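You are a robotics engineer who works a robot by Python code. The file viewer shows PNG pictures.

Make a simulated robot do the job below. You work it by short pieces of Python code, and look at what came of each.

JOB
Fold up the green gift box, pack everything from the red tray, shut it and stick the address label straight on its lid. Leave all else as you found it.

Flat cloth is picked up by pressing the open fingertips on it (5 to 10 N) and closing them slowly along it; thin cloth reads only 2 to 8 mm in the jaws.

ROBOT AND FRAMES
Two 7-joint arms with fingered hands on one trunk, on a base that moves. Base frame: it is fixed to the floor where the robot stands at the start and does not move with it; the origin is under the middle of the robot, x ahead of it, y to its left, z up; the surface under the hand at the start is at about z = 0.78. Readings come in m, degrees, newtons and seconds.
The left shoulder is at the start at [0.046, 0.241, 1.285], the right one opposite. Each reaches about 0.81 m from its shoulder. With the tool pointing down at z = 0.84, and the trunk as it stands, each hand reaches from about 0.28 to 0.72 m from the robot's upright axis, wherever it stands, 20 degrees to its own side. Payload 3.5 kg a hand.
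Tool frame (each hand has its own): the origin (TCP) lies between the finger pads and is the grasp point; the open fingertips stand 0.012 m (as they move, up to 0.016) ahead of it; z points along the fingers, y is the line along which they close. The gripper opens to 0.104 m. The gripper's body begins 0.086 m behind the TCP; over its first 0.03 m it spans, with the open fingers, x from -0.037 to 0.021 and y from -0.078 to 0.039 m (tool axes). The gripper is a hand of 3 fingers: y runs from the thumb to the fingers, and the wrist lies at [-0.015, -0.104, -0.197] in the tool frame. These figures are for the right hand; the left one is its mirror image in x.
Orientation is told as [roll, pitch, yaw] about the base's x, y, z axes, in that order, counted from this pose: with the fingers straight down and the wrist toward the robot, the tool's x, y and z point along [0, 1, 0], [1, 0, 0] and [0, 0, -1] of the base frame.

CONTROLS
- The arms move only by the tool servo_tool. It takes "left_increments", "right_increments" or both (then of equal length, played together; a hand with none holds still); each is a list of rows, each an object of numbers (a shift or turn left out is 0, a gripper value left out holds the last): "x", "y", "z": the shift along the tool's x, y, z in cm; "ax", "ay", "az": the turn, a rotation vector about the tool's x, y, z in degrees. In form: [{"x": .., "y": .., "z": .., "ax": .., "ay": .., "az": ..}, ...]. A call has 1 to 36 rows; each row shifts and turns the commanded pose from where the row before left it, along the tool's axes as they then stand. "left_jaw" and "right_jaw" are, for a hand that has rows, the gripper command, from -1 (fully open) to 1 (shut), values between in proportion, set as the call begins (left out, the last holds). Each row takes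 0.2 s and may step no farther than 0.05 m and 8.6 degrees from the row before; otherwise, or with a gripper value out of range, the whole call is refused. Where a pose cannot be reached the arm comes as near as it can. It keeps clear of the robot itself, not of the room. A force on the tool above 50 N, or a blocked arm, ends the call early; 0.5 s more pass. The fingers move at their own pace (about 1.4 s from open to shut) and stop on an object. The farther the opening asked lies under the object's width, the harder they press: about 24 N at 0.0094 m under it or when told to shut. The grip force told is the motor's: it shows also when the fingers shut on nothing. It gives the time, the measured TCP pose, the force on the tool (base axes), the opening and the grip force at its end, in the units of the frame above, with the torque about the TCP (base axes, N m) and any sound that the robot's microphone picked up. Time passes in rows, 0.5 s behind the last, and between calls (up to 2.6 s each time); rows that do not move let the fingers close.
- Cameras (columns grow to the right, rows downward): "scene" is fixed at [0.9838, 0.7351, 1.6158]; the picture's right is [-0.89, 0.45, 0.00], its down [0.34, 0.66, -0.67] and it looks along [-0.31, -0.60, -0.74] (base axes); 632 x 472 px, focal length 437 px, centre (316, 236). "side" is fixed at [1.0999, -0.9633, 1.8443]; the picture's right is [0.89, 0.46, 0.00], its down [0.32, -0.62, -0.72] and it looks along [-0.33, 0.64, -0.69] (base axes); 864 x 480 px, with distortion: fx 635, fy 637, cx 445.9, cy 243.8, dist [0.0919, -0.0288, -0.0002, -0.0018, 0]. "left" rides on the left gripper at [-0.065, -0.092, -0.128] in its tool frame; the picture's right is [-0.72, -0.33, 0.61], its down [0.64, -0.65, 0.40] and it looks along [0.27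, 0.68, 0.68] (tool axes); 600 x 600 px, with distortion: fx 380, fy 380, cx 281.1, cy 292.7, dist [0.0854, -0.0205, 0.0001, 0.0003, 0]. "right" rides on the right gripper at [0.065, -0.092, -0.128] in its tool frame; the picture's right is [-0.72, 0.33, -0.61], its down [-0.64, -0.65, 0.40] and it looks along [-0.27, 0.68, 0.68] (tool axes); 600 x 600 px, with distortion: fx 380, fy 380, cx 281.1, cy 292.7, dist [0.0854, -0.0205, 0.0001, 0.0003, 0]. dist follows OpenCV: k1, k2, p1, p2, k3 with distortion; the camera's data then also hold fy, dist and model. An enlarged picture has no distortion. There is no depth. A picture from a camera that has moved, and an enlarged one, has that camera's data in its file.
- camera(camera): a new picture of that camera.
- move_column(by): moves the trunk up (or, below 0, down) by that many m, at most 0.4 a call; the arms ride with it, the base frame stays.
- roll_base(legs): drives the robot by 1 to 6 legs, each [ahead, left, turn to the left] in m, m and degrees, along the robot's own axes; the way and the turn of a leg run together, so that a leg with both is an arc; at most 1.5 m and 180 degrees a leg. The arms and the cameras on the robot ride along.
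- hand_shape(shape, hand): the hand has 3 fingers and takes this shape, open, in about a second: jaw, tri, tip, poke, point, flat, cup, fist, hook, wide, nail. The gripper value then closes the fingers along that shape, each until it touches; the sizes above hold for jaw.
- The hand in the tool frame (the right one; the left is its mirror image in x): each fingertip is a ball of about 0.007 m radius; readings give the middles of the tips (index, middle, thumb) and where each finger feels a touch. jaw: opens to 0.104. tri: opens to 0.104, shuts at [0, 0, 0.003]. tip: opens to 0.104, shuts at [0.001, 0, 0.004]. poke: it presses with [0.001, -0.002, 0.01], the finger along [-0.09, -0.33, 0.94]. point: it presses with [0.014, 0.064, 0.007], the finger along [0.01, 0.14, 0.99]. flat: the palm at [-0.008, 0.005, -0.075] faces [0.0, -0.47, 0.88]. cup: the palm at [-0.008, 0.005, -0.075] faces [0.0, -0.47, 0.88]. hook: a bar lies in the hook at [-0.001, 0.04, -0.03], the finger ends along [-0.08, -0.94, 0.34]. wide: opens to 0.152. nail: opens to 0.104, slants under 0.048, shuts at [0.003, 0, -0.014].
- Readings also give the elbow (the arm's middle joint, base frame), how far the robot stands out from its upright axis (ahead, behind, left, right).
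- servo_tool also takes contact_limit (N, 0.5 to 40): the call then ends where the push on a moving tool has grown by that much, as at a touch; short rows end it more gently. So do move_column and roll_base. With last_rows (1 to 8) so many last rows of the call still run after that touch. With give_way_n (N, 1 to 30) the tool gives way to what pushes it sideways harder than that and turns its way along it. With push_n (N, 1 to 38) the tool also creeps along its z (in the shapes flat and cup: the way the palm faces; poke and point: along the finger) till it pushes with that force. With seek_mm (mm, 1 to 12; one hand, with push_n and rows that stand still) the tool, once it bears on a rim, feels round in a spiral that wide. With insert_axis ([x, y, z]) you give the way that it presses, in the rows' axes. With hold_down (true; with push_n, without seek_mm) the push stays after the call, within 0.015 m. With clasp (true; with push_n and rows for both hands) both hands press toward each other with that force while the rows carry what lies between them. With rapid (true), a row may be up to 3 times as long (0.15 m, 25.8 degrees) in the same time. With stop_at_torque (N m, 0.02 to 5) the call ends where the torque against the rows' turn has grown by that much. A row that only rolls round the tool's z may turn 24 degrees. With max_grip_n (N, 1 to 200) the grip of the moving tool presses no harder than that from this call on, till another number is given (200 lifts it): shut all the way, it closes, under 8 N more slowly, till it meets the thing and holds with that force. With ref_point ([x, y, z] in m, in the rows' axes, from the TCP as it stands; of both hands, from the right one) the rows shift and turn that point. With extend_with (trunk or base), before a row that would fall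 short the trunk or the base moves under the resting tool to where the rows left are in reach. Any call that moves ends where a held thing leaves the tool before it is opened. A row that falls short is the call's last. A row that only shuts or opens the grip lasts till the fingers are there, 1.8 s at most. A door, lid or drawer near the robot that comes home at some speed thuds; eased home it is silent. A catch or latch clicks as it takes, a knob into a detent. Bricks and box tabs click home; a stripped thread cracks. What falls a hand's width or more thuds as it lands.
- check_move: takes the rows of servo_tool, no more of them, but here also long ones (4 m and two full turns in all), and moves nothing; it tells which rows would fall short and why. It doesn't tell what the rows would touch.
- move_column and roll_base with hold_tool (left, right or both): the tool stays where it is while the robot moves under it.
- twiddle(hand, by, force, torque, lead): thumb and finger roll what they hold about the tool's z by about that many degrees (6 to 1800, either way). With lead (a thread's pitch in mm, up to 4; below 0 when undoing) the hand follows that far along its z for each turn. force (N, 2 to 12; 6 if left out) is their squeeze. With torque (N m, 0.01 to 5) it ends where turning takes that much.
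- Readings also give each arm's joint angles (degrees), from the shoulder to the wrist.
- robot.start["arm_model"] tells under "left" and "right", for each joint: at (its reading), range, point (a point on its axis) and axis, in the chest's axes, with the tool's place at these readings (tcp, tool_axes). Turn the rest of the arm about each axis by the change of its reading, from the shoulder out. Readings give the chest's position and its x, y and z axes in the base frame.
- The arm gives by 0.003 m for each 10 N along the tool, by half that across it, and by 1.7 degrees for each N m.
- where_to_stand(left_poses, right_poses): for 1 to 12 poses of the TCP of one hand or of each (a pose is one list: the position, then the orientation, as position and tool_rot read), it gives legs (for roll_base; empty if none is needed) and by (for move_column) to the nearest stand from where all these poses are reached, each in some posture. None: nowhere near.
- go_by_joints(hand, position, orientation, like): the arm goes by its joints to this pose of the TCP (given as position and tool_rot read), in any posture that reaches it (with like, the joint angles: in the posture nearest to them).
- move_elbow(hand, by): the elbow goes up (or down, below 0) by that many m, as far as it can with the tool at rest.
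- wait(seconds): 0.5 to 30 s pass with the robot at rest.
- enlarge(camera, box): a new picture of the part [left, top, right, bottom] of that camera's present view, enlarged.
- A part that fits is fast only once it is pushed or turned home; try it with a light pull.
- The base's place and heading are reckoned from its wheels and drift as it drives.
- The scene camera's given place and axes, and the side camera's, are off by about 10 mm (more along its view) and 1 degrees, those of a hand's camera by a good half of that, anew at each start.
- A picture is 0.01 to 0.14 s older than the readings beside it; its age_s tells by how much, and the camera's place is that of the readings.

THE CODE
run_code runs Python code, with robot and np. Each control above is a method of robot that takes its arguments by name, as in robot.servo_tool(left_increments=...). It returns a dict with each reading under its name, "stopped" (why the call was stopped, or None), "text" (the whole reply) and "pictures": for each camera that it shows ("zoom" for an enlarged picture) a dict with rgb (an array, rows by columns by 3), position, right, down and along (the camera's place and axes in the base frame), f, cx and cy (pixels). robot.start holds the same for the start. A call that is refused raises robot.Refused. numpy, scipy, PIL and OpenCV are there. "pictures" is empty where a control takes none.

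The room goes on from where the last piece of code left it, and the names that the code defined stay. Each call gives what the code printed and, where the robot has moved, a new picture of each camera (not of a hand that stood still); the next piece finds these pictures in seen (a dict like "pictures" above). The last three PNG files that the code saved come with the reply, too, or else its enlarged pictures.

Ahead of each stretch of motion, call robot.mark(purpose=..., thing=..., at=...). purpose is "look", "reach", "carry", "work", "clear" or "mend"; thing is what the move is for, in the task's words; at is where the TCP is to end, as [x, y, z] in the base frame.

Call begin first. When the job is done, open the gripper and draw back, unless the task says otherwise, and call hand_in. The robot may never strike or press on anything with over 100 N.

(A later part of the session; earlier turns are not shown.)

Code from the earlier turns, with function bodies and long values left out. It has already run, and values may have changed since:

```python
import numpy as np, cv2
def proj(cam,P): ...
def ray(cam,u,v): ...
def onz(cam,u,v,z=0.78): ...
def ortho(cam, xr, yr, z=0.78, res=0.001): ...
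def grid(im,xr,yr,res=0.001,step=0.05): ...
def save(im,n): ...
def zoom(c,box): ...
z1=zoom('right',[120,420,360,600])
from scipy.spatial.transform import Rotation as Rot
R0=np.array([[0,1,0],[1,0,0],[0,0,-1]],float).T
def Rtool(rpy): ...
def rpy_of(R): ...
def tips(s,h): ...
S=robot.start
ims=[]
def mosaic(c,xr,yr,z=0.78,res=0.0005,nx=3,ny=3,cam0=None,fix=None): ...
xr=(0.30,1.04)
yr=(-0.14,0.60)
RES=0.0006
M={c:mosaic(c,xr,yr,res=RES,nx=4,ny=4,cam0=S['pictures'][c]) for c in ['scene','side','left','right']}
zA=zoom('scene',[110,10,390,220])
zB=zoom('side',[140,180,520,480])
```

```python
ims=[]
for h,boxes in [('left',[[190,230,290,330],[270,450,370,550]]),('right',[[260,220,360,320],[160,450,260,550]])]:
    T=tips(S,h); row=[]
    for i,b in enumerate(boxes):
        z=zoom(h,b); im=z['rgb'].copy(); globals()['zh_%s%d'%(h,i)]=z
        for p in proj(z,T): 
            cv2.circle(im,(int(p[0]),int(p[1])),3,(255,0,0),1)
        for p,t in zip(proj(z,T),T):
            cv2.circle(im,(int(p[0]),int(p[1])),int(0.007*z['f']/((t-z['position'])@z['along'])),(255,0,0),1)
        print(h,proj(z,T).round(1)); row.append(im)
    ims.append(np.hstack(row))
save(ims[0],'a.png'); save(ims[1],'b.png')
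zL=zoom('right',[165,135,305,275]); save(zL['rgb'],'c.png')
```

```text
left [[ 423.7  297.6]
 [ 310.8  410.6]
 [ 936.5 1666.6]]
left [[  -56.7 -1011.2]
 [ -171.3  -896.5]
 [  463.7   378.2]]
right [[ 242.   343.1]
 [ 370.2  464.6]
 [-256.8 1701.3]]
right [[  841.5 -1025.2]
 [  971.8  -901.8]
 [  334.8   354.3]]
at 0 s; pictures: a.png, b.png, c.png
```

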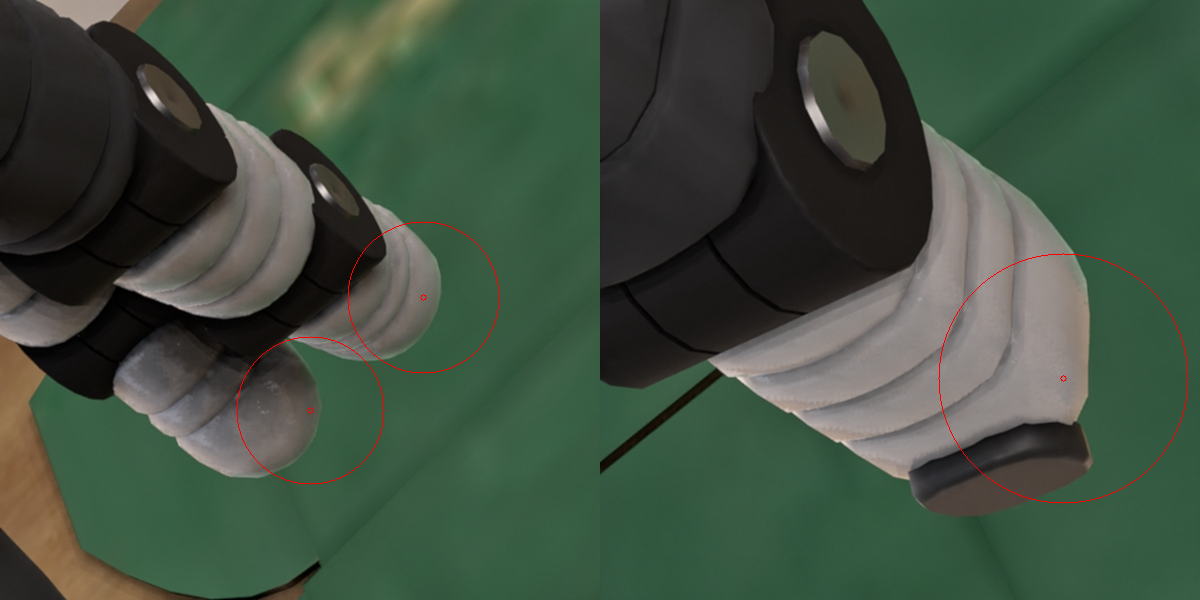

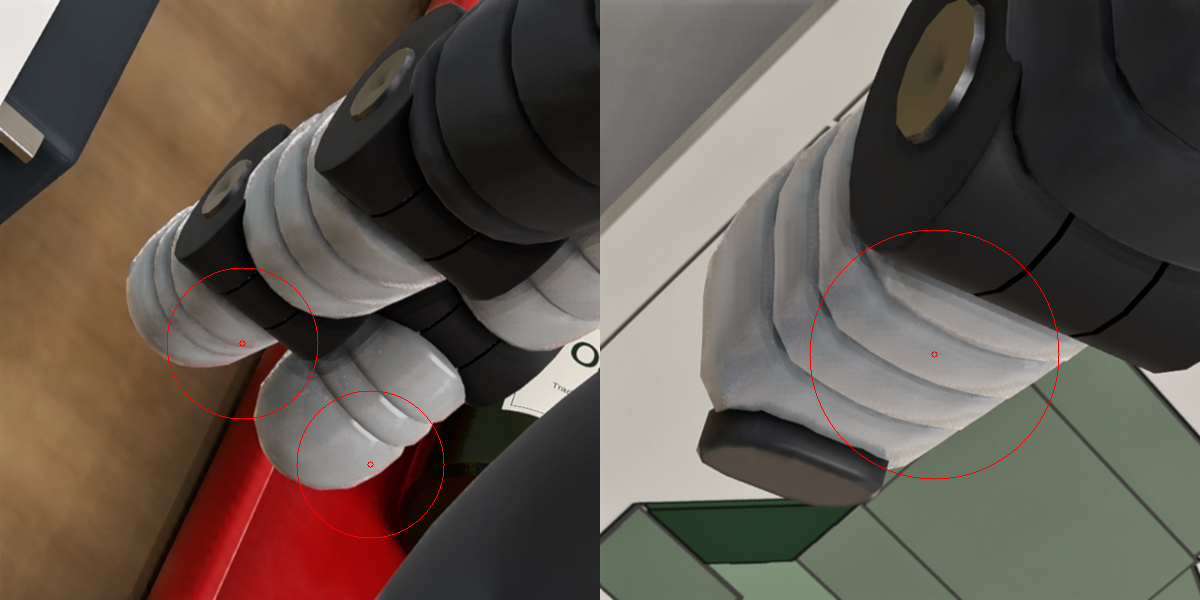

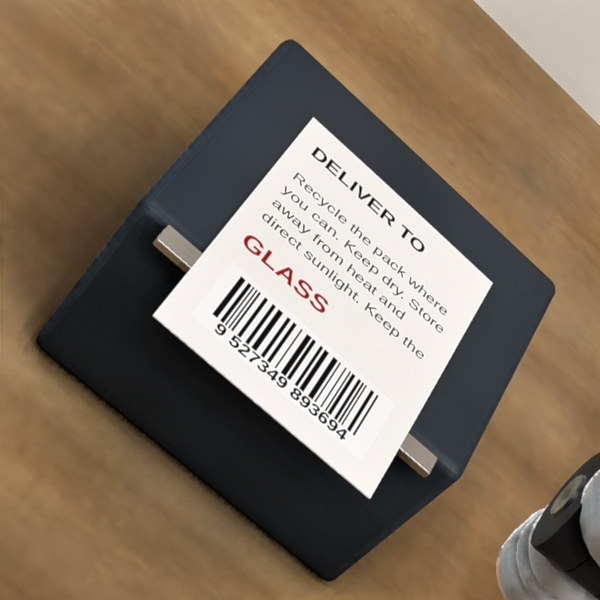

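```python
from scipy.optimize import least_squares
C0={c:S['pictures'][c] for c in ['scene','side','left','right']}
def mray(c,col,row):
    P=np.array([xr[1]-row*RES,yr[1]-col*RES,0.78]); d=P-C0[c]['position']; return d/np.linalg.norm(d)
mp={
'sLB':dict(scene=(372,774),side=(368,767),left=(363,750)),
'sLF':dict(scene=(386,948),side=(381,937)),
'sRB':dict(scene=(840,738),side=(822,733),left=(820,716)),
'sRF':dict(scene=(854,913),side=(836,902),left=(833,888)),
'iRB':dict(scene=(1139,648),left=(1113,630),right=(1101,634)),
'iRF':dict(scene=(1164,957),side=(1135,944),right=(1125,939)),
'iLB':dict(scene=(66,730),side=(70,724)),
'iLF':dict(scene=(89,1037),side=(93,1023),left=(85,1009)),
'dR1':dict(scene=(920,243),side=(900,252),left=(902,232),right=(886,234)),
'dR2':dict(scene=(930,369),side=(909,374),left=(910,356),right=(896,359)),
'dL1':dict(scene=(217,298),side=(215,304),left=(214,283)),
'dL2':dict(scene=(226,424),side=(224,426)),
'lidR':dict(scene=(790,197),side=(774,207),left=(776,187),right=(758,188)),
'lidL':dict(scene=(337,233),side=(333,240)),
'fwL':dict(scene=(396,1166),side=(394,1148),left=(386,1135)),
'fwR':dict(scene=(877,1131),side=(861,1111)),
'notch':dict(scene=(636,1132),side=(626,1114),left=(619,1102)),
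'beR':dict(scene=(990,538),side=(967,538),left=(968,520),right=(955,527)),
'beL':dict(scene=(195,600),side=(195,597)),
'feR':dict(scene=(1033,1089),side=(1009,1071)),
'feL':dict(scene=(238,1149),side=(239,1131),left=(230,1118)),
'tRF':dict(scene=(1162,890),side=(1133,880),right=(1123,872)),
'tRB':dict(scene=(1148,715),left=(1121,695),right=(1109,700)),
}
obs=[] # (cam, name, nominal ray, sigma rad)
for n,d in mp.items():
    for c,(col,row) in d.items(): obs.append((c,n,mray(c,col,row),0.0007 if c in('scene','side') else 0.0012))
ex={'labFR':[('scene',zA,272,357),('side',zB,657,207),('right',zL,492,283)],
'labFL':[('scene',zA,297,393),('side',zB,680,167),('right',zL,314,117)],
'labNL':[('scene',zA,387,361),('side',zB,601,141),('right',zL,153,316)],
'labNR':[('scene',zA,358,327),('side',zB,576,179),('right',zL,370,498)],
'stFL':[('scene',zA,473,333),('side',zB,471,178),('right',z1,95,40)],
'stFR':[('scene',zA,328,193),('side',zB,297,438)],
}
for n,l in ex.items():
    for c,z,u,v in l: obs.append((c,n,ray(z,u,v),0.0012))
TL=tips(S,'left');TR=tips(S,'right')
known={'Li':TL[0],'Lm':TL[1],'Lt':TL[2],'Ri':TR[0],'Rm':TR[1],'Rt':TR[2]}
for c,z,n,u,v,s in [('scene',zt_scene_left,'Lm',273,314,.0015),('scene',zt_scene_left,'Lt',499,208,.0015),('scene',zt_scene_right,'Ri',261,287,.0015),('scene',zt_scene_right,'Rt',459,226,.0015),
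  ('side',zt_side_left,'Li',501,332,.001),('side',zt_side_left,'Lt',262,259,.001),('side',zt_side_right,'Rm',509,358,.001),('side',zt_side_right,'Rt',247,240,.001),
  ('left',zh_left0,'Li',368,290,.005),('left',zh_left0,'Lm',250,407,.005),('left',zh_left1,'Lt',370,365,.012),
  ('right',zh_right0,'Ri',198,297,.005),('right',zh_right0,'Rm',325,417,.005),('right',zh_right1,'Rt',220,360,.012)]:
    obs.append((c,n,ray(z,u,v),s))
names=sorted({o[1] for o in obs if o[1] not in known}); cams=list(C0)
def tri(rs):
    A=np.zeros((3,3));b=np.zeros(3)
    for p,d in rs:
        Q=np.eye(3)-np.outer(d,d);A+=Q;b+=Q@p
    return np.linalg.solve(A,b)
X0=[tri([(C0[o[0]]['position'],o[2]) for o in obs if o[1]==n]) for n in names]
def resid(x):
    r=[];cp={}
    for i,c in enumerate(cams):
        dp=x[6*i:6*i+3];w=x[6*i+3:6*i+6]; cp[c]=(C0[c]['position']+dp,Rot.from_rotvec(w).as_matrix())
        sp,sr=(0.012,0.017) if c in('scene','side') else (0.005,0.01)
        r+=list(dp/sp)+list(w/sr)
    X=dict(zip(names,x[24:].reshape(-1,3)));X.update(known)
    for c,n,d,s in obs:
        p,R=cp[c]; e=X[n]-p; e/=np.linalg.norm(e); r+=list((e-R@d)/s)
    z0=X['sRB'][2]
    for n in ['sLB','sLF','sRF']: r.append((X[n][2]-z0)/0.0003)
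    r.append((X['stFL'][2]-z0)/0.002); r.append((X['stFR'][2]-z0)/0.002)
    return np.array(r)
sol=least_squares(resid,np.r_[np.zeros(24),np.ravel(X0)],loss='soft_l1')
print(sol.cost,len(sol.fun)); print(sol.x[:24].reshape(4,6).round(4))
XP=dict(zip(names,sol.x[24:].reshape(-1,3)))
for n in names: print(n,XP[n].round(4))
```

```text
9.768985780881902 320
[[-0.004  -0.0174 -0.0192  0.0047  0.0003 -0.0041]
 [ 0.0031  0.0023  0.0007 -0.0017  0.004  -0.0012]
 [-0.0043 -0.0051 -0.0009  0.0011 -0.001   0.0022]
 [ 0.0023 -0.0063 -0.001   0.0006  0.0041 -0.0038]]
beL [0.6838 0.478  0.7844]
beR [0.7186 0.0169 0.7844]
dL1 [0.8595 0.4646 0.7845]
dL2 [0.7862 0.4596 0.7846]
dR1 [0.89   0.0564 0.7843]
dR2 [0.8168 0.0512 0.7842]
feL [0.3637 0.4541 0.784 ]
feR [ 0.3989 -0.0065  0.7847]
fwL [0.3537 0.3618 0.7836]
fwR [0.3741 0.0831 0.7838]
iLB [0.608  0.5533 0.7841]
iLF [0.4286 0.5406 0.7837]
iRB [ 0.6544 -0.0691  0.7844]
iRF [ 0.4751 -0.0825  0.7846]
labFL [ 0.7616 -0.1163  0.8569]
labFR [ 0.7646 -0.1914  0.8566]
labNL [ 0.6476 -0.1212  0.8565]
labNR [ 0.6515 -0.1965  0.8563]
lidL [0.8972 0.3945 0.7842]
lidR [0.917  0.1315 0.7842]
notch [0.3736 0.223  0.7843]
sLB [0.5821 0.3754 0.7845]
sLF [0.4808 0.3678 0.7845]
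sRB [0.6025 0.1043 0.7845]
sRF [0.5008 0.0964 0.7845]
stFL [ 0.4903 -0.2042  0.7855]
stFR [ 0.5275 -0.6191  0.7847]
tRB [ 0.6156 -0.0738  0.7846]
tRF [ 0.5142 -0.0815  0.785 ]
at 0 s; pictures: none, as the robot has not moved
```

```python
CAL={c:(sol.x[6*i:6*i+3].copy(),sol.x[6*i+3:6*i+6].copy()) for i,c in enumerate(cams)}
# hand camera corrections in camera axes
HC={}
for h in ['left','right']:
    A=np.stack([C0[h]['right'],C0[h]['down'],C0[h]['along']],1)
    HC[h]=(A.T@CAL[h][0],A.T@CAL[h][1])
def fixc(c,cam):
    o=dict(cam)
    if c in HC:
        A=np.stack([cam['right'],cam['down'],cam['along']],1); dp=A@HC[c][0]; w=A@HC[c][1]
    else: dp,w=CAL[c]
    R=Rot.from_rotvec(w).as_matrix()
    o['position']=cam['position']+dp
    for k in ['right','down','along']: o[k]=R@cam[k]
    return o
def Z(c,box): return fixc(c,zoom(c,box))
def cam(c): return fixc(c,robot.camera(camera=c)['pictures'][c])
BOX=dict(o=np.r_[np.mean([XP[n] for n in ['sLB','sLF','sRB','sRF']],0)[:2],0.7843],yaw=4.3)
def Rz(a): return Rot.from_euler('z',a,degrees=True).as_matrix()
def b2w(p): return BOX['o']+np.asarray(p,float)@Rz(BOX['yaw']).T
def w2b(p): return (np.asarray(p,float)-BOX['o'])@Rz(BOX['yaw'])
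for n in names: print(n,w2b(XP[n]).round(4))
def m2b(c,col,row,z=0.7843):
    d=Rot.from_rotvec(CAL[c][1]).apply(mray(c,col,row)); p=C0[c]['position']+CAL[c][0]
    return w2b(p+d*(z-p[2])/d[2]).round(4)
for n,p in dict(frontHingeL=(384,1016),frontHingeR=(851,980),backHingeL=(355,691),backHingeR=(825,656),sideL=(358,720),sideR=(831,690),rollL1=(214,703),rollL2=(210,720),rollR=(979,652),rollR0=(968,650),lidhL=(358,552),lidhR=(800,520),bwL=(346,556),bwR=(813,521),tuckL=(365,108),tuckR=(722,83),tuckSL=(341,236),tuckSR=(763,206),earR_top=(925,523),earR_bot=(972,635),slotend=(817,704),slotend2=(828,763)).items(): print(n,m2b('side',*p))
cs=cam('scene');cd=cam('side')
print('table',onz(cs,597,315,.781),onz(cd,410,101,.781),onz(cd,665,163,.781),onz(cd,46,479,.781),onz(cs,91,99,.781))
def T2(*a): return tri([(c['position'],ray(c,u,v)) for c,u,v in a])
fA=fixc('scene',zA);fB=fixc('side',zB)
print('board top R',T2((fA,336,15),(fB,202,290)))
xr2=(0.25,1.05);yr2=(-0.75,0.0)
save(grid(mosaic('side',xr2,yr2,z=0.80,res=0.0008,fix=lambda a:fixc('side',a)),xr2,yr2,res=0.0008),'a.png')
save(grid(mosaic('scene',xr2,yr2,z=0.80,res=0.0008,fix=lambda a:fixc('scene',a)),xr2,yr2,res=0.0008),'b.png')
z=Z('side',[120,60,420,330]);save(z['rgb'],'c.png')
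```

```text
beL [1.599e-01 2.307e-01 1.000e-04]
beR [ 1.601e-01 -2.317e-01  1.000e-04]
dL1 [3.342e-01 2.041e-01 2.000e-04]
dL2 [0.2608 0.2047 0.0003]
dR1 [ 0.334  -0.2052 -0.    ]
dR2 [ 2.606e-01 -2.049e-01 -1.000e-04]
feL [-0.161   0.2308 -0.0003]
feR [-0.1604 -0.2312  0.0004]
fwL [-0.1779  0.1395 -0.0007]
fwR [-0.1785 -0.1399 -0.0005]
iLB [ 9.010e-02  3.114e-01 -2.000e-04]
iLF [-0.0898  0.3123 -0.0006]
iRB [ 8.970e-02 -3.127e-01  1.000e-04]
iRF [-9.020e-02 -3.126e-01  3.000e-04]
labFL [ 0.1931 -0.3678  0.0726]
labFR [ 0.1904 -0.4429  0.0723]
labNL [ 0.0789 -0.3641  0.0722]
labNR [ 0.0773 -0.4395  0.072 ]
lidL [ 3.665e-01  1.314e-01 -1.000e-04]
lidR [ 3.665e-01 -1.324e-01 -1.000e-04]
notch [-0.1684 -0.0003 -0.    ]
sLB [0.0509 0.136  0.0002]
sLF [-0.0507  0.136   0.0002]
sRB [ 0.0509 -0.1359  0.0002]
sRF [-0.0511 -0.1361  0.0002]
stFL [-0.0842 -0.4351  0.0012]
stFR [-7.810e-02 -8.516e-01  4.000e-04]
tRB [ 5.060e-02 -3.144e-01  3.000e-04]
tRF [-0.0511 -0.3145  0.0007]
frontHingeL [-0.0986  0.1386  0.    ]
frontHingeR [-0.0986 -0.1412  0.    ]
backHingeL [0.0968 0.14   0.    ]
backHingeR [ 0.0962 -0.1413  0.    ]
sideL [0.0794 0.1397 0.    ]
sideR [ 0.0756 -0.1432  0.    ]
rollL1 [0.0962 0.2245 0.    ]
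rollL2 [0.0862 0.2277 0.    ]
rollR [ 0.0915 -0.2331  0.    ]
rollR0 [ 0.0932 -0.2267  0.    ]
lidhL [0.1796 0.1315 0.    ]
lidhR [ 0.1785 -0.1329  0.    ]
bwL [0.1778 0.1388 0.    ]
bwR [ 0.1773 -0.1406  0.    ]
tuckL [0.4439 0.1058 0.    ]
tuckR [ 0.4425 -0.1075  0.    ]
tuckSL [0.3688 0.1262 0.    ]
tuckSR [ 0.3674 -0.126   0.    ]
earR_top [ 0.171  -0.2071  0.    ]
earR_bot [ 0.102  -0.2298  0.    ]
slotend [ 0.0679 -0.1342  0.    ]
slotend2 [ 0.0321 -0.1379  0.    ]
table [0.20549761 0.54688191 0.781     ] [0.20292764 0.54487979 0.781     ] [0.98798486 0.57759707 0.781     ] [ 0.25082849 -0.79685553  0.781     ] [ 1.04530091 -0.86630814  0.781     ]
board top R [ 0.48726333 -0.62340219  1.04256239]
at 0 s; pictures: a.png, b.png, c.png
```

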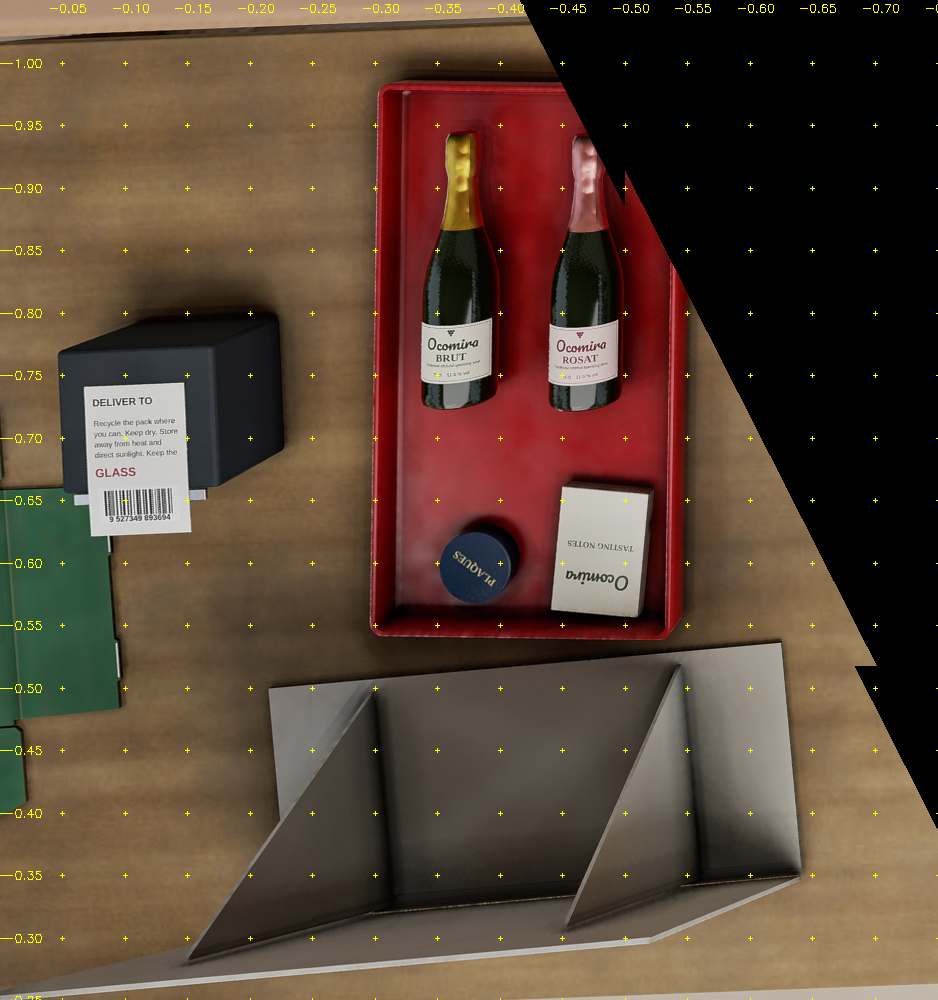

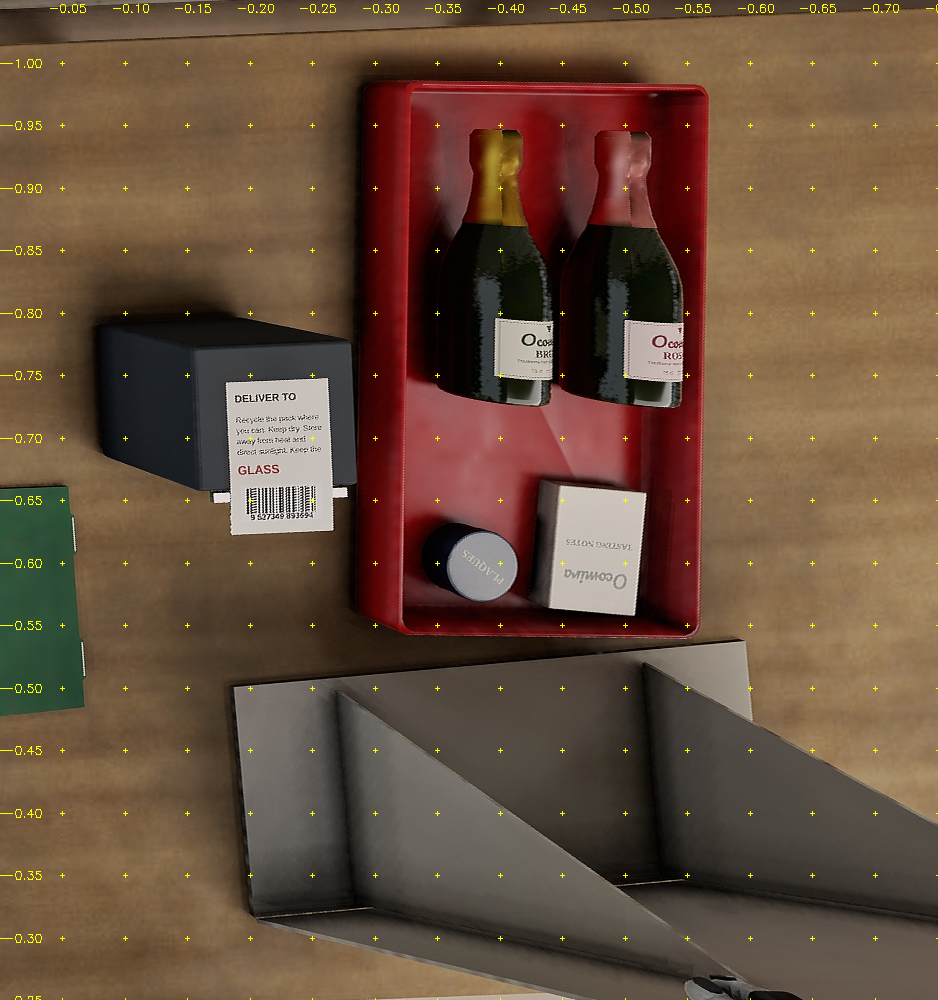

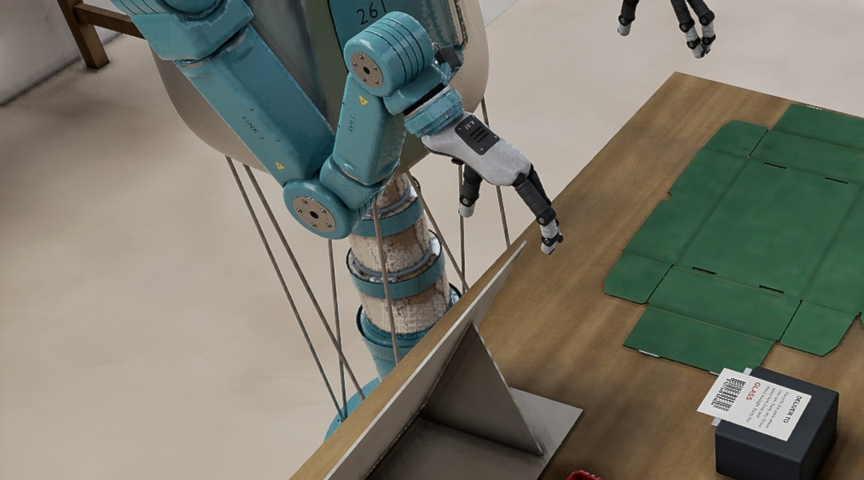

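```python
from scipy.spatial.transform import Slerp
from scipy.interpolate import CubicSpline, PchipInterpolator
st=dict(S)
def upd(r,show=True):
    global st
    for k,v in r.items():
        if k not in('pictures','text'): st[k]=v
    if show: rep(r)
    return r
def rep(r):
    print('t',r.get('t'),'stopped:',r.get('stopped'))
    for h in ['left','right']:
        if h+'_position' in r:
            print(' ',h,r[h+'_position'],'box',w2b(r[h+'_position']).round(4),r[h+'_tool_rot'],'F',r[h+'_contact_force'],'w',r[h+'_grip_width'],'g',r[h+'_gripper_force'],'q',r[h+'_joint angles'])
    for k in r:
        if k not in S and k not in('pictures','text'): print('  ',k,r[k])
def pose(h): return np.array(st[h+'_position'],float),Rtool(st[h+'_tool_rot'])
def RB(r,p,y): return Rz(BOX['yaw'])@Rtool([r,p,y])
def torows(p0,R0_,poses):
    rows=[];p,R=p0,R0_
    for q,Q in poses:
        d=R.T@(q-p)*100; w=Rot.from_matrix(R.T@Q).as_rotvec(degrees=True)
        rows.append(dict(x=float(d[0]),y=float(d[1]),z=float(d[2]),ax=float(w[0]),ay=float(w[1]),az=float(w[2]))); p,R=q,Q
    return rows
def dense(keys,smooth=True,n=400):
    # keys: list of (p,R); returns dense path and its 'cost' coordinate
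    P=np.array([k[0] for k in keys]); Rs=Rot.from_matrix([k[1] for k in keys])
    seg=[max(np.linalg.norm(P[i+1]-P[i]),(Rs[i].inv()*Rs[i+1]).magnitude()*0.25,1e-5) for i in range(len(P)-1)]
    s=np.r_[0,np.cumsum(seg)]; t=np.linspace(0,s[-1],n)
    PP=PchipInterpolator(s,P)(t) if smooth and len(P)>2 else np.stack([np.interp(t,s,P[:,i]) for i in range(3)],1)
    return PP,Slerp(s,Rs)(np.clip(t,0,s[-1]))
def cost(PP,RR,v,w):
    c=np.maximum(np.linalg.norm(np.diff(PP,axis=0),axis=1)/v,np.degrees((RR[:-1].inv()*RR[1:]).magnitude())/w)
    return np.r_[0,np.cumsum(c+1e-9)]
def sample(PP,RR,c,N,ease=True):
    u=np.arange(1,N+1)/N
    if ease: u=u-0.5*np.sin(2*np.pi*u)/(2*np.pi)
    t=np.interp(u*c[-1],c,np.arange(len(c)))
    Pq=np.stack([np.interp(t,np.arange(len(c)),PP[:,i]) for i in range(3)],1)
    Rq=Slerp(np.arange(len(c)),RR)(np.clip(t,0,len(c)-1)).as_matrix()
    return list(zip(Pq,Rq))
CMD={}
def start_of(h,cmd): return CMD[h] if (cmd and h in CMD) else pose(h)
def plan(left=None,right=None,v=0.03,w=5.5,N=None,ease=True,smooth=True,cmd=False):
    D={}
    for h,k in(('left',left),('right',right)):
        if k: 
            PP,RR=dense([start_of(h,cmd)]+list(k),smooth); D[h]=(PP,RR,cost(PP,RR,v,w))
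    N=N or max(1,int(np.ceil(max(d[2][-1] for d in D.values()))))
    return {h:sample(*d,N,ease) for h,d in D.items()}
def args_of(pl,cmd=False): return {h+'_increments':torows(*start_of(h,cmd),ps) for h,ps in pl.items()}
def chk(pl,cmd=False):
    r=robot.check_move(**args_of(pl,cmd)); print({h:len(p) for h,p in pl.items()},r['text']); return r
def run(pl,cmd=False,show=True,**kw):
    r=robot.servo_tool(**args_of(pl,cmd),**kw)
    upd(r,show)
    for h,ps in pl.items(): CMD[h]=ps[-1] if not r['stopped'] else pose(h)
    return r
def jaw(wd,full=0.104): return float(np.clip(1-2*wd/full,-1,1))
def mark(p,t,at): robot.mark(purpose=p,thing=t,at=[float(round(a,3)) for a in at])
AM=S['arm_model']
def fk(h,q,chest=None):
    m=AM[h]; R=np.eye(3); t=np.zeros(3); pts=[]
    for i in range(7):
        p=np.array(m['point'][i]); a=np.array(m['axis'][i]); a=a/np.linalg.norm(a)
        pts.append(R@p+t)
        Ri=Rot.from_rotvec(a*np.radians(q[i]-m['at'][i])).as_matrix()
        t=t+R@(p-Ri@p); R=R@Ri
    cp,cR=chest or (np.array(st['chest position']),np.array(st['chest axes']).T)
    return cR@(R@np.array(m['tcp'])+t)+cp, cR@R@np.array(m['tool_axes']).T, np.array(pts)@cR.T+cp
def ik(h,p,R,q0=None,chest=None,elb=None):
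    q0=np.array(q0 if q0 is not None else st[h+'_joint angles'],float); lo,hi=np.array(AM[h]['range']).T
    def f(q):
        a,A,pts=fk(h,q,chest)
        r=[(a-p)*1000,Rot.from_matrix(A@R.T).as_rotvec(degrees=True)*3,(q-q0)*0.005]
        if elb is not None: r.append((pts[3]-elb)*3)
        return np.concatenate(r)
    s=least_squares(f,np.clip(q0,lo+.1,hi-.1),bounds=(lo,hi))
    return s.x,np.linalg.norm(s.fun[:3]),np.linalg.norm(s.fun[3:6])/3
for h in ['left','right']:
    a,A,pts=fk(h,S[h+'_joint angles']); print(a.round(4),pts.round(3))
def P6(p,R): return [float(x) for x in np.r_[p,rpy_of(R)]]
hold=P6(b2w([0.02,-0.08,0.012]),RB(0,0,0))
for name,L in dict(front=[P6(b2w([-0.175,0.1,0.01]),RB(0,-20,0)),P6(b2w([-0.08,0.1,0.08]),RB(0,0,0))],
   back=[P6(b2w([0.17,0.18,0.01]),RB(0,10,0))],dust=[P6(b2w([0.28,0.2,0.01]),RB(0,-20,-70))],side=[P6(b2w([0,0.31,0.01]),RB(0,-20,-90))]).items():
    print(name,robot.where_to_stand(left_poses=L,right_poses=[hold])['text'])
```

```text
[0.3887 0.201  1.0694] [[0.045 0.173 1.286]
 [0.045 0.24  1.286]
 [0.082 0.293 1.222]
 [0.195 0.405 1.08 ]
 [0.242 0.346 1.135]
 [0.284 0.216 1.267]
 [0.317 0.216 1.223]]
[ 0.412  -0.1892  1.0419] [[ 0.045 -0.174  1.286]
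 [ 0.045 -0.241  1.286]
 [ 0.069 -0.228  1.2  ]
 [ 0.153 -0.197  1.006]
 [ 0.219 -0.197  1.072]
 [ 0.307 -0.204  1.239]
 [ 0.341 -0.204  1.195]]
front legs: [[0.075, 0.15, 0.0]]
by: -0.1
back legs: [[0.075, 0.075, 0.0]]
by: -0.2
dust legs: [[0.375, 0.825, 0.0], [0.0, 0.0, -15.0]]
by: -0.3
side legs: [[0.0, 0.3, 0.0]]
by: -0.2
at 0 s; pictures: scene, side
```

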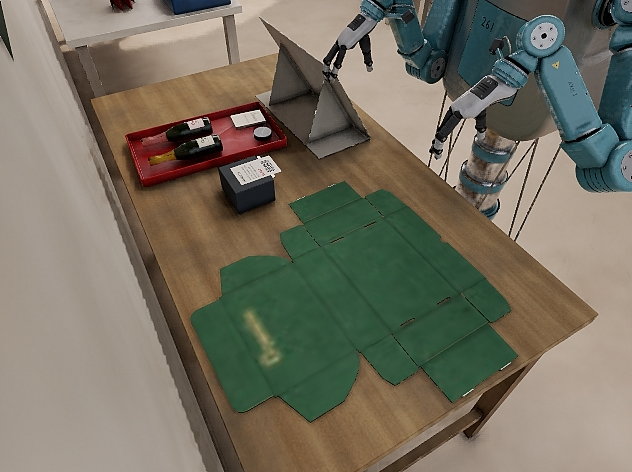

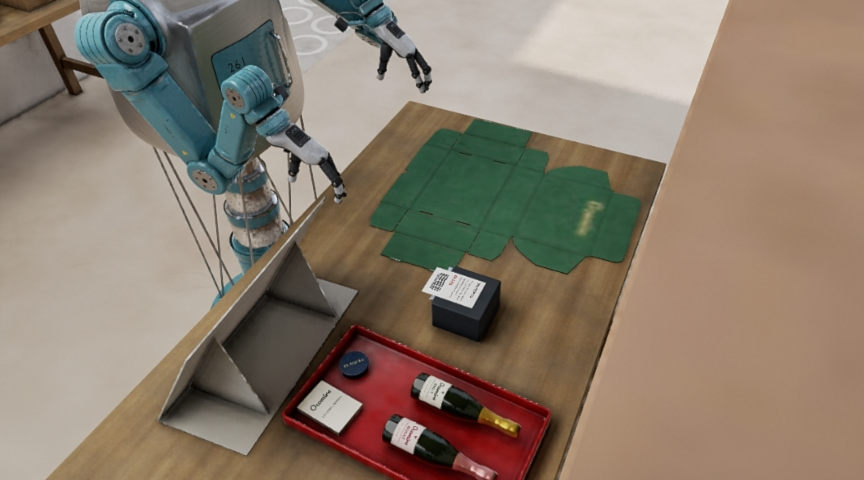

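```python
mark('reach','green gift box',[0.37,0.42,1.068])
r=upd(robot.roll_base(legs=[[0.0,0.195,4.3]])); print(r['text'])
mark('reach','green gift box',[0.39,0.42,0.95])
r=upd(robot.move_column(by=-0.12)); print(r['text'])
```

```text
t 2.1 stopped: None
  left [0.3669, 0.4268, 1.0693] box [-0.1599  0.2034  0.285 ] [0.1, 0.0, 4.4] F [-0.5, -0.2, -0.1] w 0.1037 g 0.1 q [34.3, 35.4, -26.7, 142.7, 30.6, -115.0, 48.9]
  right [0.419, 0.0382, 1.0415] box [-0.137  -0.188   0.2572] [0.0, 0.0, 4.4] F [-0.5, -0.7, -0.6] w 0.1036 g 0.1 q [19.6, -7.8, -4.8, 136.6, -9.9, -115.2, -2.6]
t: 2.1
left_position: [0.3669, 0.4268, 1.0693]
left_tool_rot: [0.1, 0.0, 4.4]
left_contact_force: [-0.5, -0.2, -0.1]
left_wrist_torque: [-0.01, 0.0, 0.04]
left_grip_width: 0.1037
left_gripper_force: 0.1
left_shape: jaw
left_fingertips: [[-0.0059, 0.0581, 0.003], [0.0103, 0.0591, 0.0047], [0.0003, -0.0592, 0.0023]]
left_joint angles: [34.3, 35.4, -26.7, 142.7, 30.6, -115.0, 48.9]
left_elbow: [0.1579, 0.6159, 1.0806]
right_position: [0.419, 0.0382, 1.0415]
right_tool_rot: [0.0, 0.0, 4.4]
right_contact_force: [-0.5, -0.7, -0.6]
right_wrist_torque: [0.0, -0.02, 0.02]
right_grip_width: 0.1036
right_gripper_force: 0.1
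right_shape: jaw
right_fingertips: [[0.007, 0.0579, 0.0026], [-0.0107, 0.0589, 0.0038], [-0.0003, -0.0588, 0.0016]]
right_joint angles: [19.6, -7.8, -4.8, 136.6, -9.9, -115.2, -2.6]
right_elbow: [0.1614, 0.0122, 1.0043]
trunk travel left (down, up): [-0.381, 0.373]
robot x, y, heading: [-0.0075, 0.1975, 4.4]
stands out: [0.488, 0.24, 0.478, 0.3]
chest position: [0.019, 0.1974, 1.2867]
chest axes: [[0.9945, 0.0756, -0.0719], [-0.0758, 0.9971, 0.0004], [0.0717, 0.005, 0.9974]]
t 4.1 stopped: None
  left [0.3761, 0.4283, 0.9241] box [-0.1506  0.2042  0.1398] [-0.1, 4.0, 4.3] F [0.5, -0.5, 0.1] w 0.1037 g 0.0 q [35.4, 36.5, -27.1, 143.9, 31.5, -115.1, 50.3]
  right [0.4272, 0.0396, 0.8916] box [-0.1288 -0.1873  0.1073] [0.2, 4.4, 4.3] F [-0.3, -1.0, -0.3] w 0.1036 g 0.0 q [19.6, -9.8, -4.0, 137.5, -11.5, -115.1, -4.8]
t: 4.1
left_position: [0.3761, 0.4283, 0.9241]
left_tool_rot: [-0.1, 4.0, 4.3]
left_contact_force: [0.5, -0.5, 0.1]
left_wrist_torque: [0.05, -0.01, -0.02]
left_grip_width: 0.1037
left_gripper_force: 0.0
left_shape: jaw
left_fingertips: [[-0.0059, 0.0581, 0.003], [0.0103, 0.0591, 0.0047], [0.0003, -0.0592, 0.0023]]
left_joint angles: [35.4, 36.5, -27.1, 143.9, 31.5, -115.1, 50.3]
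left_elbow: [0.1752, 0.6191, 0.9508]
right_position: [0.4272, 0.0396, 0.8916]
right_tool_rot: [0.2, 4.4, 4.3]
right_contact_force: [-0.3, -1.0, -0.3]
right_wrist_torque: [-0.03, 0.01, 0.02]
right_grip_width: 0.1036
right_gripper_force: 0.0
right_shape: jaw
right_fingertips: [[0.007, 0.0579, 0.0026], [-0.0107, 0.0589, 0.0038], [-0.0003, -0.0588, 0.0016]]
right_joint angles: [19.6, -9.8, -4.0, 137.5, -11.5, -115.1, -4.8]
right_elbow: [0.168, 0.0237, 0.8783]
trunk travel left (down, up): [-0.261, 0.493]
robot x, y, heading: [-0.0076, 0.1978, 4.5]
stands out: [0.499, 0.24, 0.482, 0.301]
chest position: [0.0511, 0.2005, 1.1669]
chest axes: [[0.9842, 0.0749, -0.1605], [-0.0759, 0.9971, 0.0], [0.16, 0.0121, 0.987]]
at 4 s; pictures: scene, right, left, side
```

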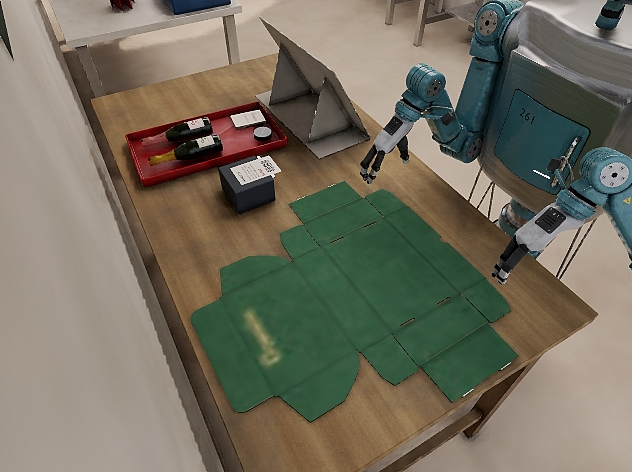

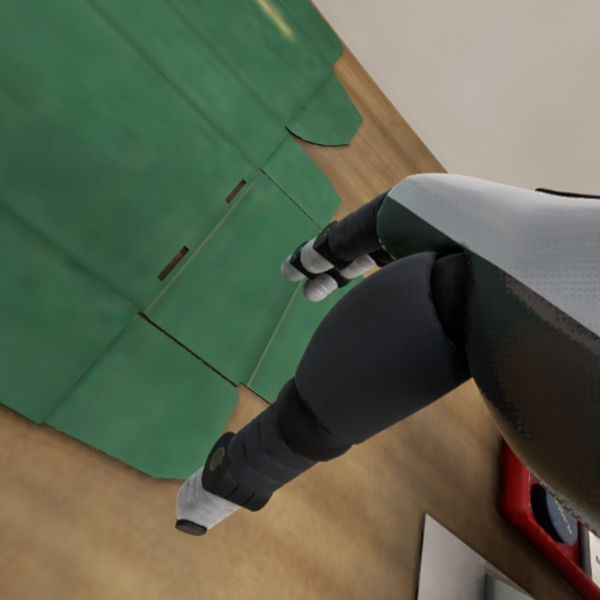

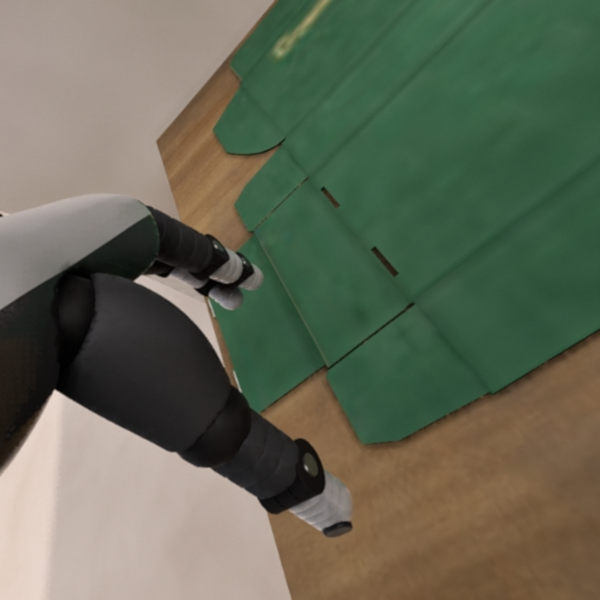

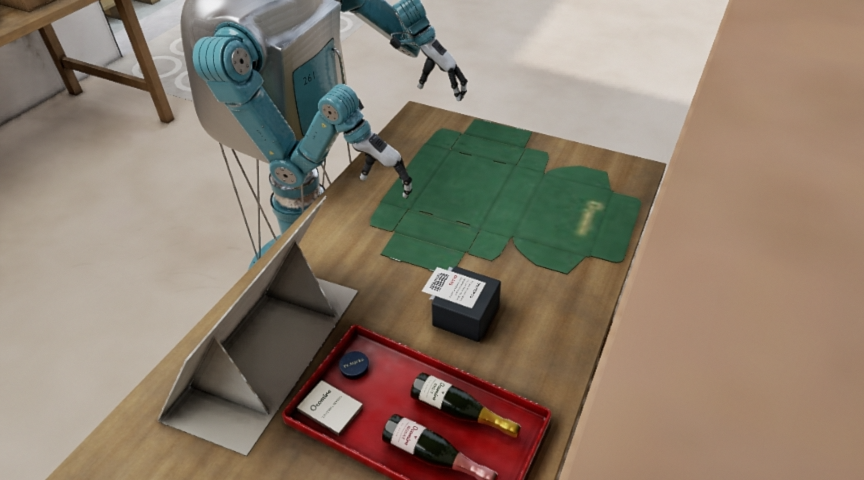

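```python
def rot_about(P,p0,ax,a):
    return (np.asarray(P,float)-p0)@Rot.from_rotvec(np.array(ax,float)*np.radians(a)).as_matrix().T+p0
HX=0.0975;HY=0.1425
def panels(A):
    g=lambda k:A.get(k,0.0); out={}
    P3=lambda l:np.array([[x,y,0] for x,y in l],float)
    out['floor']=P3([(-HX,-.141),(HX,-.141),(HX,.141),(-HX,.141)])
    fw=lambda P:rot_about(P,np.array([-HX,0,0]),[0,1,0],g('f'))
    bw=lambda P:rot_about(P,np.array([HX,0,0]),[0,-1,0],g('b'))
    lid=lambda P:bw(rot_about(P,np.array([0.179,0,0]),[0,-1,0],g('lid')))
    out['f']=fw(P3([(-HX,-.14),(-.178,-.14),(-.178,.14),(-HX,.14)]))
    out['b']=bw(P3([(HX,-.14),(.178,-.14),(.178,.14),(HX,.14)]))
    out['lid']=lid(P3([(.179,-.132),(.3665,-.132),(.3665,.132),(.179,.132)]))
    out['tuck']=lid(rot_about(P3([(.368,-.126),(.425,-.126),(.438,-.12),(.443,-.107),(.443,.107),(.438,.12),(.425,.126),(.368,.126)]),np.array([.3675,0,0]),[0,-1,0],g('tuck')))
    for s,n in((1,'L'),(-1,'R')):
        for sx,w,nm in((-1,fw,'fe'),(1,bw,'be')):
            e=P3([(sx*.099,s*.14),(sx*.099,s*.227),(sx*.102,s*.231),(sx*.1605,s*.231),(sx*.171,s*.207),(sx*.176,s*.14)])
            out[nm+n]=w(rot_about(e,np.array([0,s*.14,0]),[s,0,0],g(nm+n)))
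        ow=lambda P:rot_about(P,np.array([0,s*HY,0]),[s,0,0],g('o'+n))
        out['o'+n]=ow(P3([(-.0965,s*HY),(-.0965,s*.226),(.0965,s*.226),(.0965,s*HY)]))
        ip=P3([(-.093,s*.233),(-.09,s*.3125),(.09,s*.3125),(.093,s*.233)])
        ip=rot_about(ip,np.array([0,s*.233,0]),[s,0,0],g('i'+n)/2); ip=rot_about(ip,np.array([0,s*.226,0]),[s,0,0],g('i'+n)/2)
        out['i'+n]=ow(ip)
        out['d'+n]=lid(rot_about(P3([(.181,s*.132),(.188,s*.151),(.202,s*.167),(.222,s*.183),(.2607,s*.205),(.334,s*.205),(.36,s*.132)]),np.array([0,s*.132,0]),[s,0,0],g('d'+n)))
        for sx in(-1,1): out['slot%s%d'%(n,sx)]=P3([(sx*.033,s*.134),(sx*.069,s*.134),(sx*.069,s*.138),(sx*.033,s*.138)])
    return out
def overlay(c,A,keys=None,col=(255,255,0)):
    im=c['rgb'].copy()
    for k,P in panels(A).items():
        if keys and not any(k.startswith(a) for a in keys): continue
        W=b2w(P); W=np.vstack([np.linspace(W[i],W[(i+1)%len(W)],12) for i in range(len(W))])
        ok=((W-c['position'])@c['along']>0.03); d=W-c['position']
        ok&=np.hypot(d@c['right'],d@c['down'])<1.3*(d@c['along'])
        uv=proj(c,W)
        for i in range(len(W)-1):
            if ok[i] and ok[i+1]: cv2.line(im,tuple(np.round(uv[i]*16).astype(int)),tuple(np.round(uv[i+1]*16).astype(int)),col,1,cv2.LINE_AA,4)
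    return im
def bortho(c,Xr,Yr,z=0.0,res=0.0005):
    xs=np.arange(Xr[1],Xr[0],-res); ys=np.arange(Yr[1],Yr[0],-res)
    X,Y=np.meshgrid(xs,ys,indexing='ij'); W=b2w(np.stack([X,Y,np.full_like(X,z)],-1))
    uv=proj(c,W).astype(np.float32); d=W-c['position']
    im=cv2.remap(np.ascontiguousarray(c['rgb']),uv[...,0],uv[...,1],cv2.INTER_CUBIC)
    im[np.hypot(d@c['right'],d@c['down'])>1.4*(d@c['along'])]=0
    return im
cl1=cam('left');cr1=cam('right')
save(cv2.resize(np.hstack([overlay(cl1,{}),overlay(cr1,{})]),None,fx=1.4,fy=1.4),'a.png')
```

```text
at 4 s; pictures: a.png
```

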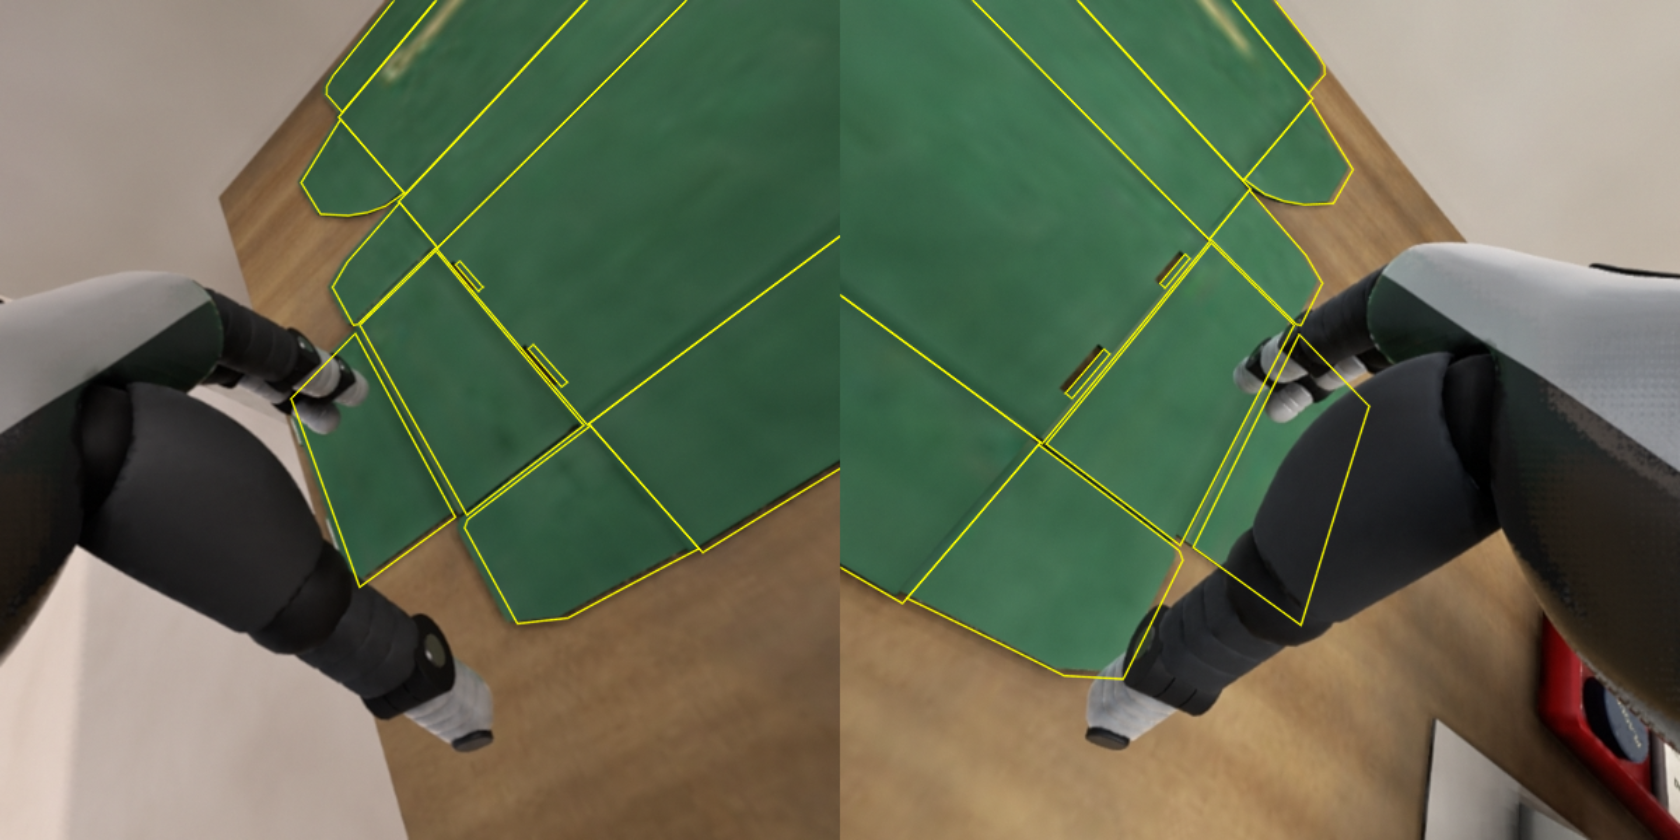

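```python
mark('reach','green gift box: front wall',b2w([-0.175,0.12,0.04]))
r=upd(robot.hand_shape(shape='nail',hand='left')); print(st['left_fingertips'])
pl=plan(left=[(b2w([-0.175,0.12,0.045]),RB(0,-15,0))],right=[(b2w([-0.02,-0.10,0.06]),RB(0,0,0)),(b2w([0.01,-0.085,0.02]),RB(0,0,0))])
chk(pl)
for p in (-15,-30,-45):
    chk(plan(left=[(b2w([-0.175,0.12,0.012]),RB(0,p,0))]))
```

```text
t 5.0 stopped: None
  left [0.3765, 0.4283, 0.9231] box [-0.1502  0.2042  0.1388] [-0.1, 4.2, 4.3] F [0.3, -0.5, -0.5] w 0.1026 g 0.0 q [35.3, 36.5, -27.1, 143.9, 31.5, -115.0, 50.3]
  right [0.4273, 0.0392, 0.8912] box [-0.1287 -0.1877  0.1069] [0.1, 4.4, 4.3] F [0.5, -0.2, -0.1] w 0.1036 g 0.0 q [19.6, -9.7, -3.9, 137.5, -11.5, -115.2, -4.8]
[[-0.0011, 0.0573, 0.0037], [0.0094, -0.0039, -0.045], [0.0003, -0.0592, 0.0023]]
{'left': 7, 'right': 7} left hand would fall short: row 1, 2, 3, 4, 5, 6, 7 (row 1: joint 4, 6 at its end (1 is at the shoulder); short by 0.006 m and 1.0 degrees; another posture of the arm reaches the last pose; with extend_with the robot looks for a place from which the rows are in reach)
left fingertips at the last pose, as now bent (base frame): [[0.414, 0.345, 0.841], [0.341, 0.349, 0.873], [0.301, 0.337, 0.812]]
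right fingertips at the last pose, as now bent (base frame): [[0.614, 0.162, 0.801], [0.617, 0.145, 0.8], [0.498, 0.147, 0.802]]
{'left': 6} left hand would fall short: row 1, 2, 3, 4, 5 (row 1: joint 4, 6 at its end (1 is at the shoulder); short by 0.008 m and 1.0 degrees; another posture of the arm reaches the last pose; with extend_with the robot looks for a place from which the rows are in reach)
left fingertips at the last pose, as now bent (base frame): [[0.414, 0.345, 0.808], [0.341, 0.349, 0.84], [0.301, 0.337, 0.779]]
{'left': 7} left hand would fall short: row 1, 2, 3, 4, 5, 6, 7 (row 1: joint 4, 6 at its end (1 is at the shoulder); short by 0.011 m and 3.0 degrees; another posture of the arm reaches the last pose; with extend_with the robot looks for a place from which the rows are in reach)
left fingertips at the last pose, as now bent (base frame): [[0.409, 0.345, 0.822], [0.33, 0.349, 0.834], [0.307, 0.338, 0.765]]
{'left': 9} left hand would fall short: row 1, 2, 3, 4, 5, 6, 7, 8, 9 (row 1: joint 4, 6 at its end (1 is at the shoulder); short by 0.008 m and 3.0 degrees; another posture of the arm reaches the last pose; with extend_with the robot looks for a place from which the rows are in reach)
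left fingertips at the last pose, as now bent (base frame): [[0.4, 0.344, 0.835], [0.321, 0.348, 0.826], [0.317, 0.339, 0.753]]
at 5 s; pictures: scene, side
```

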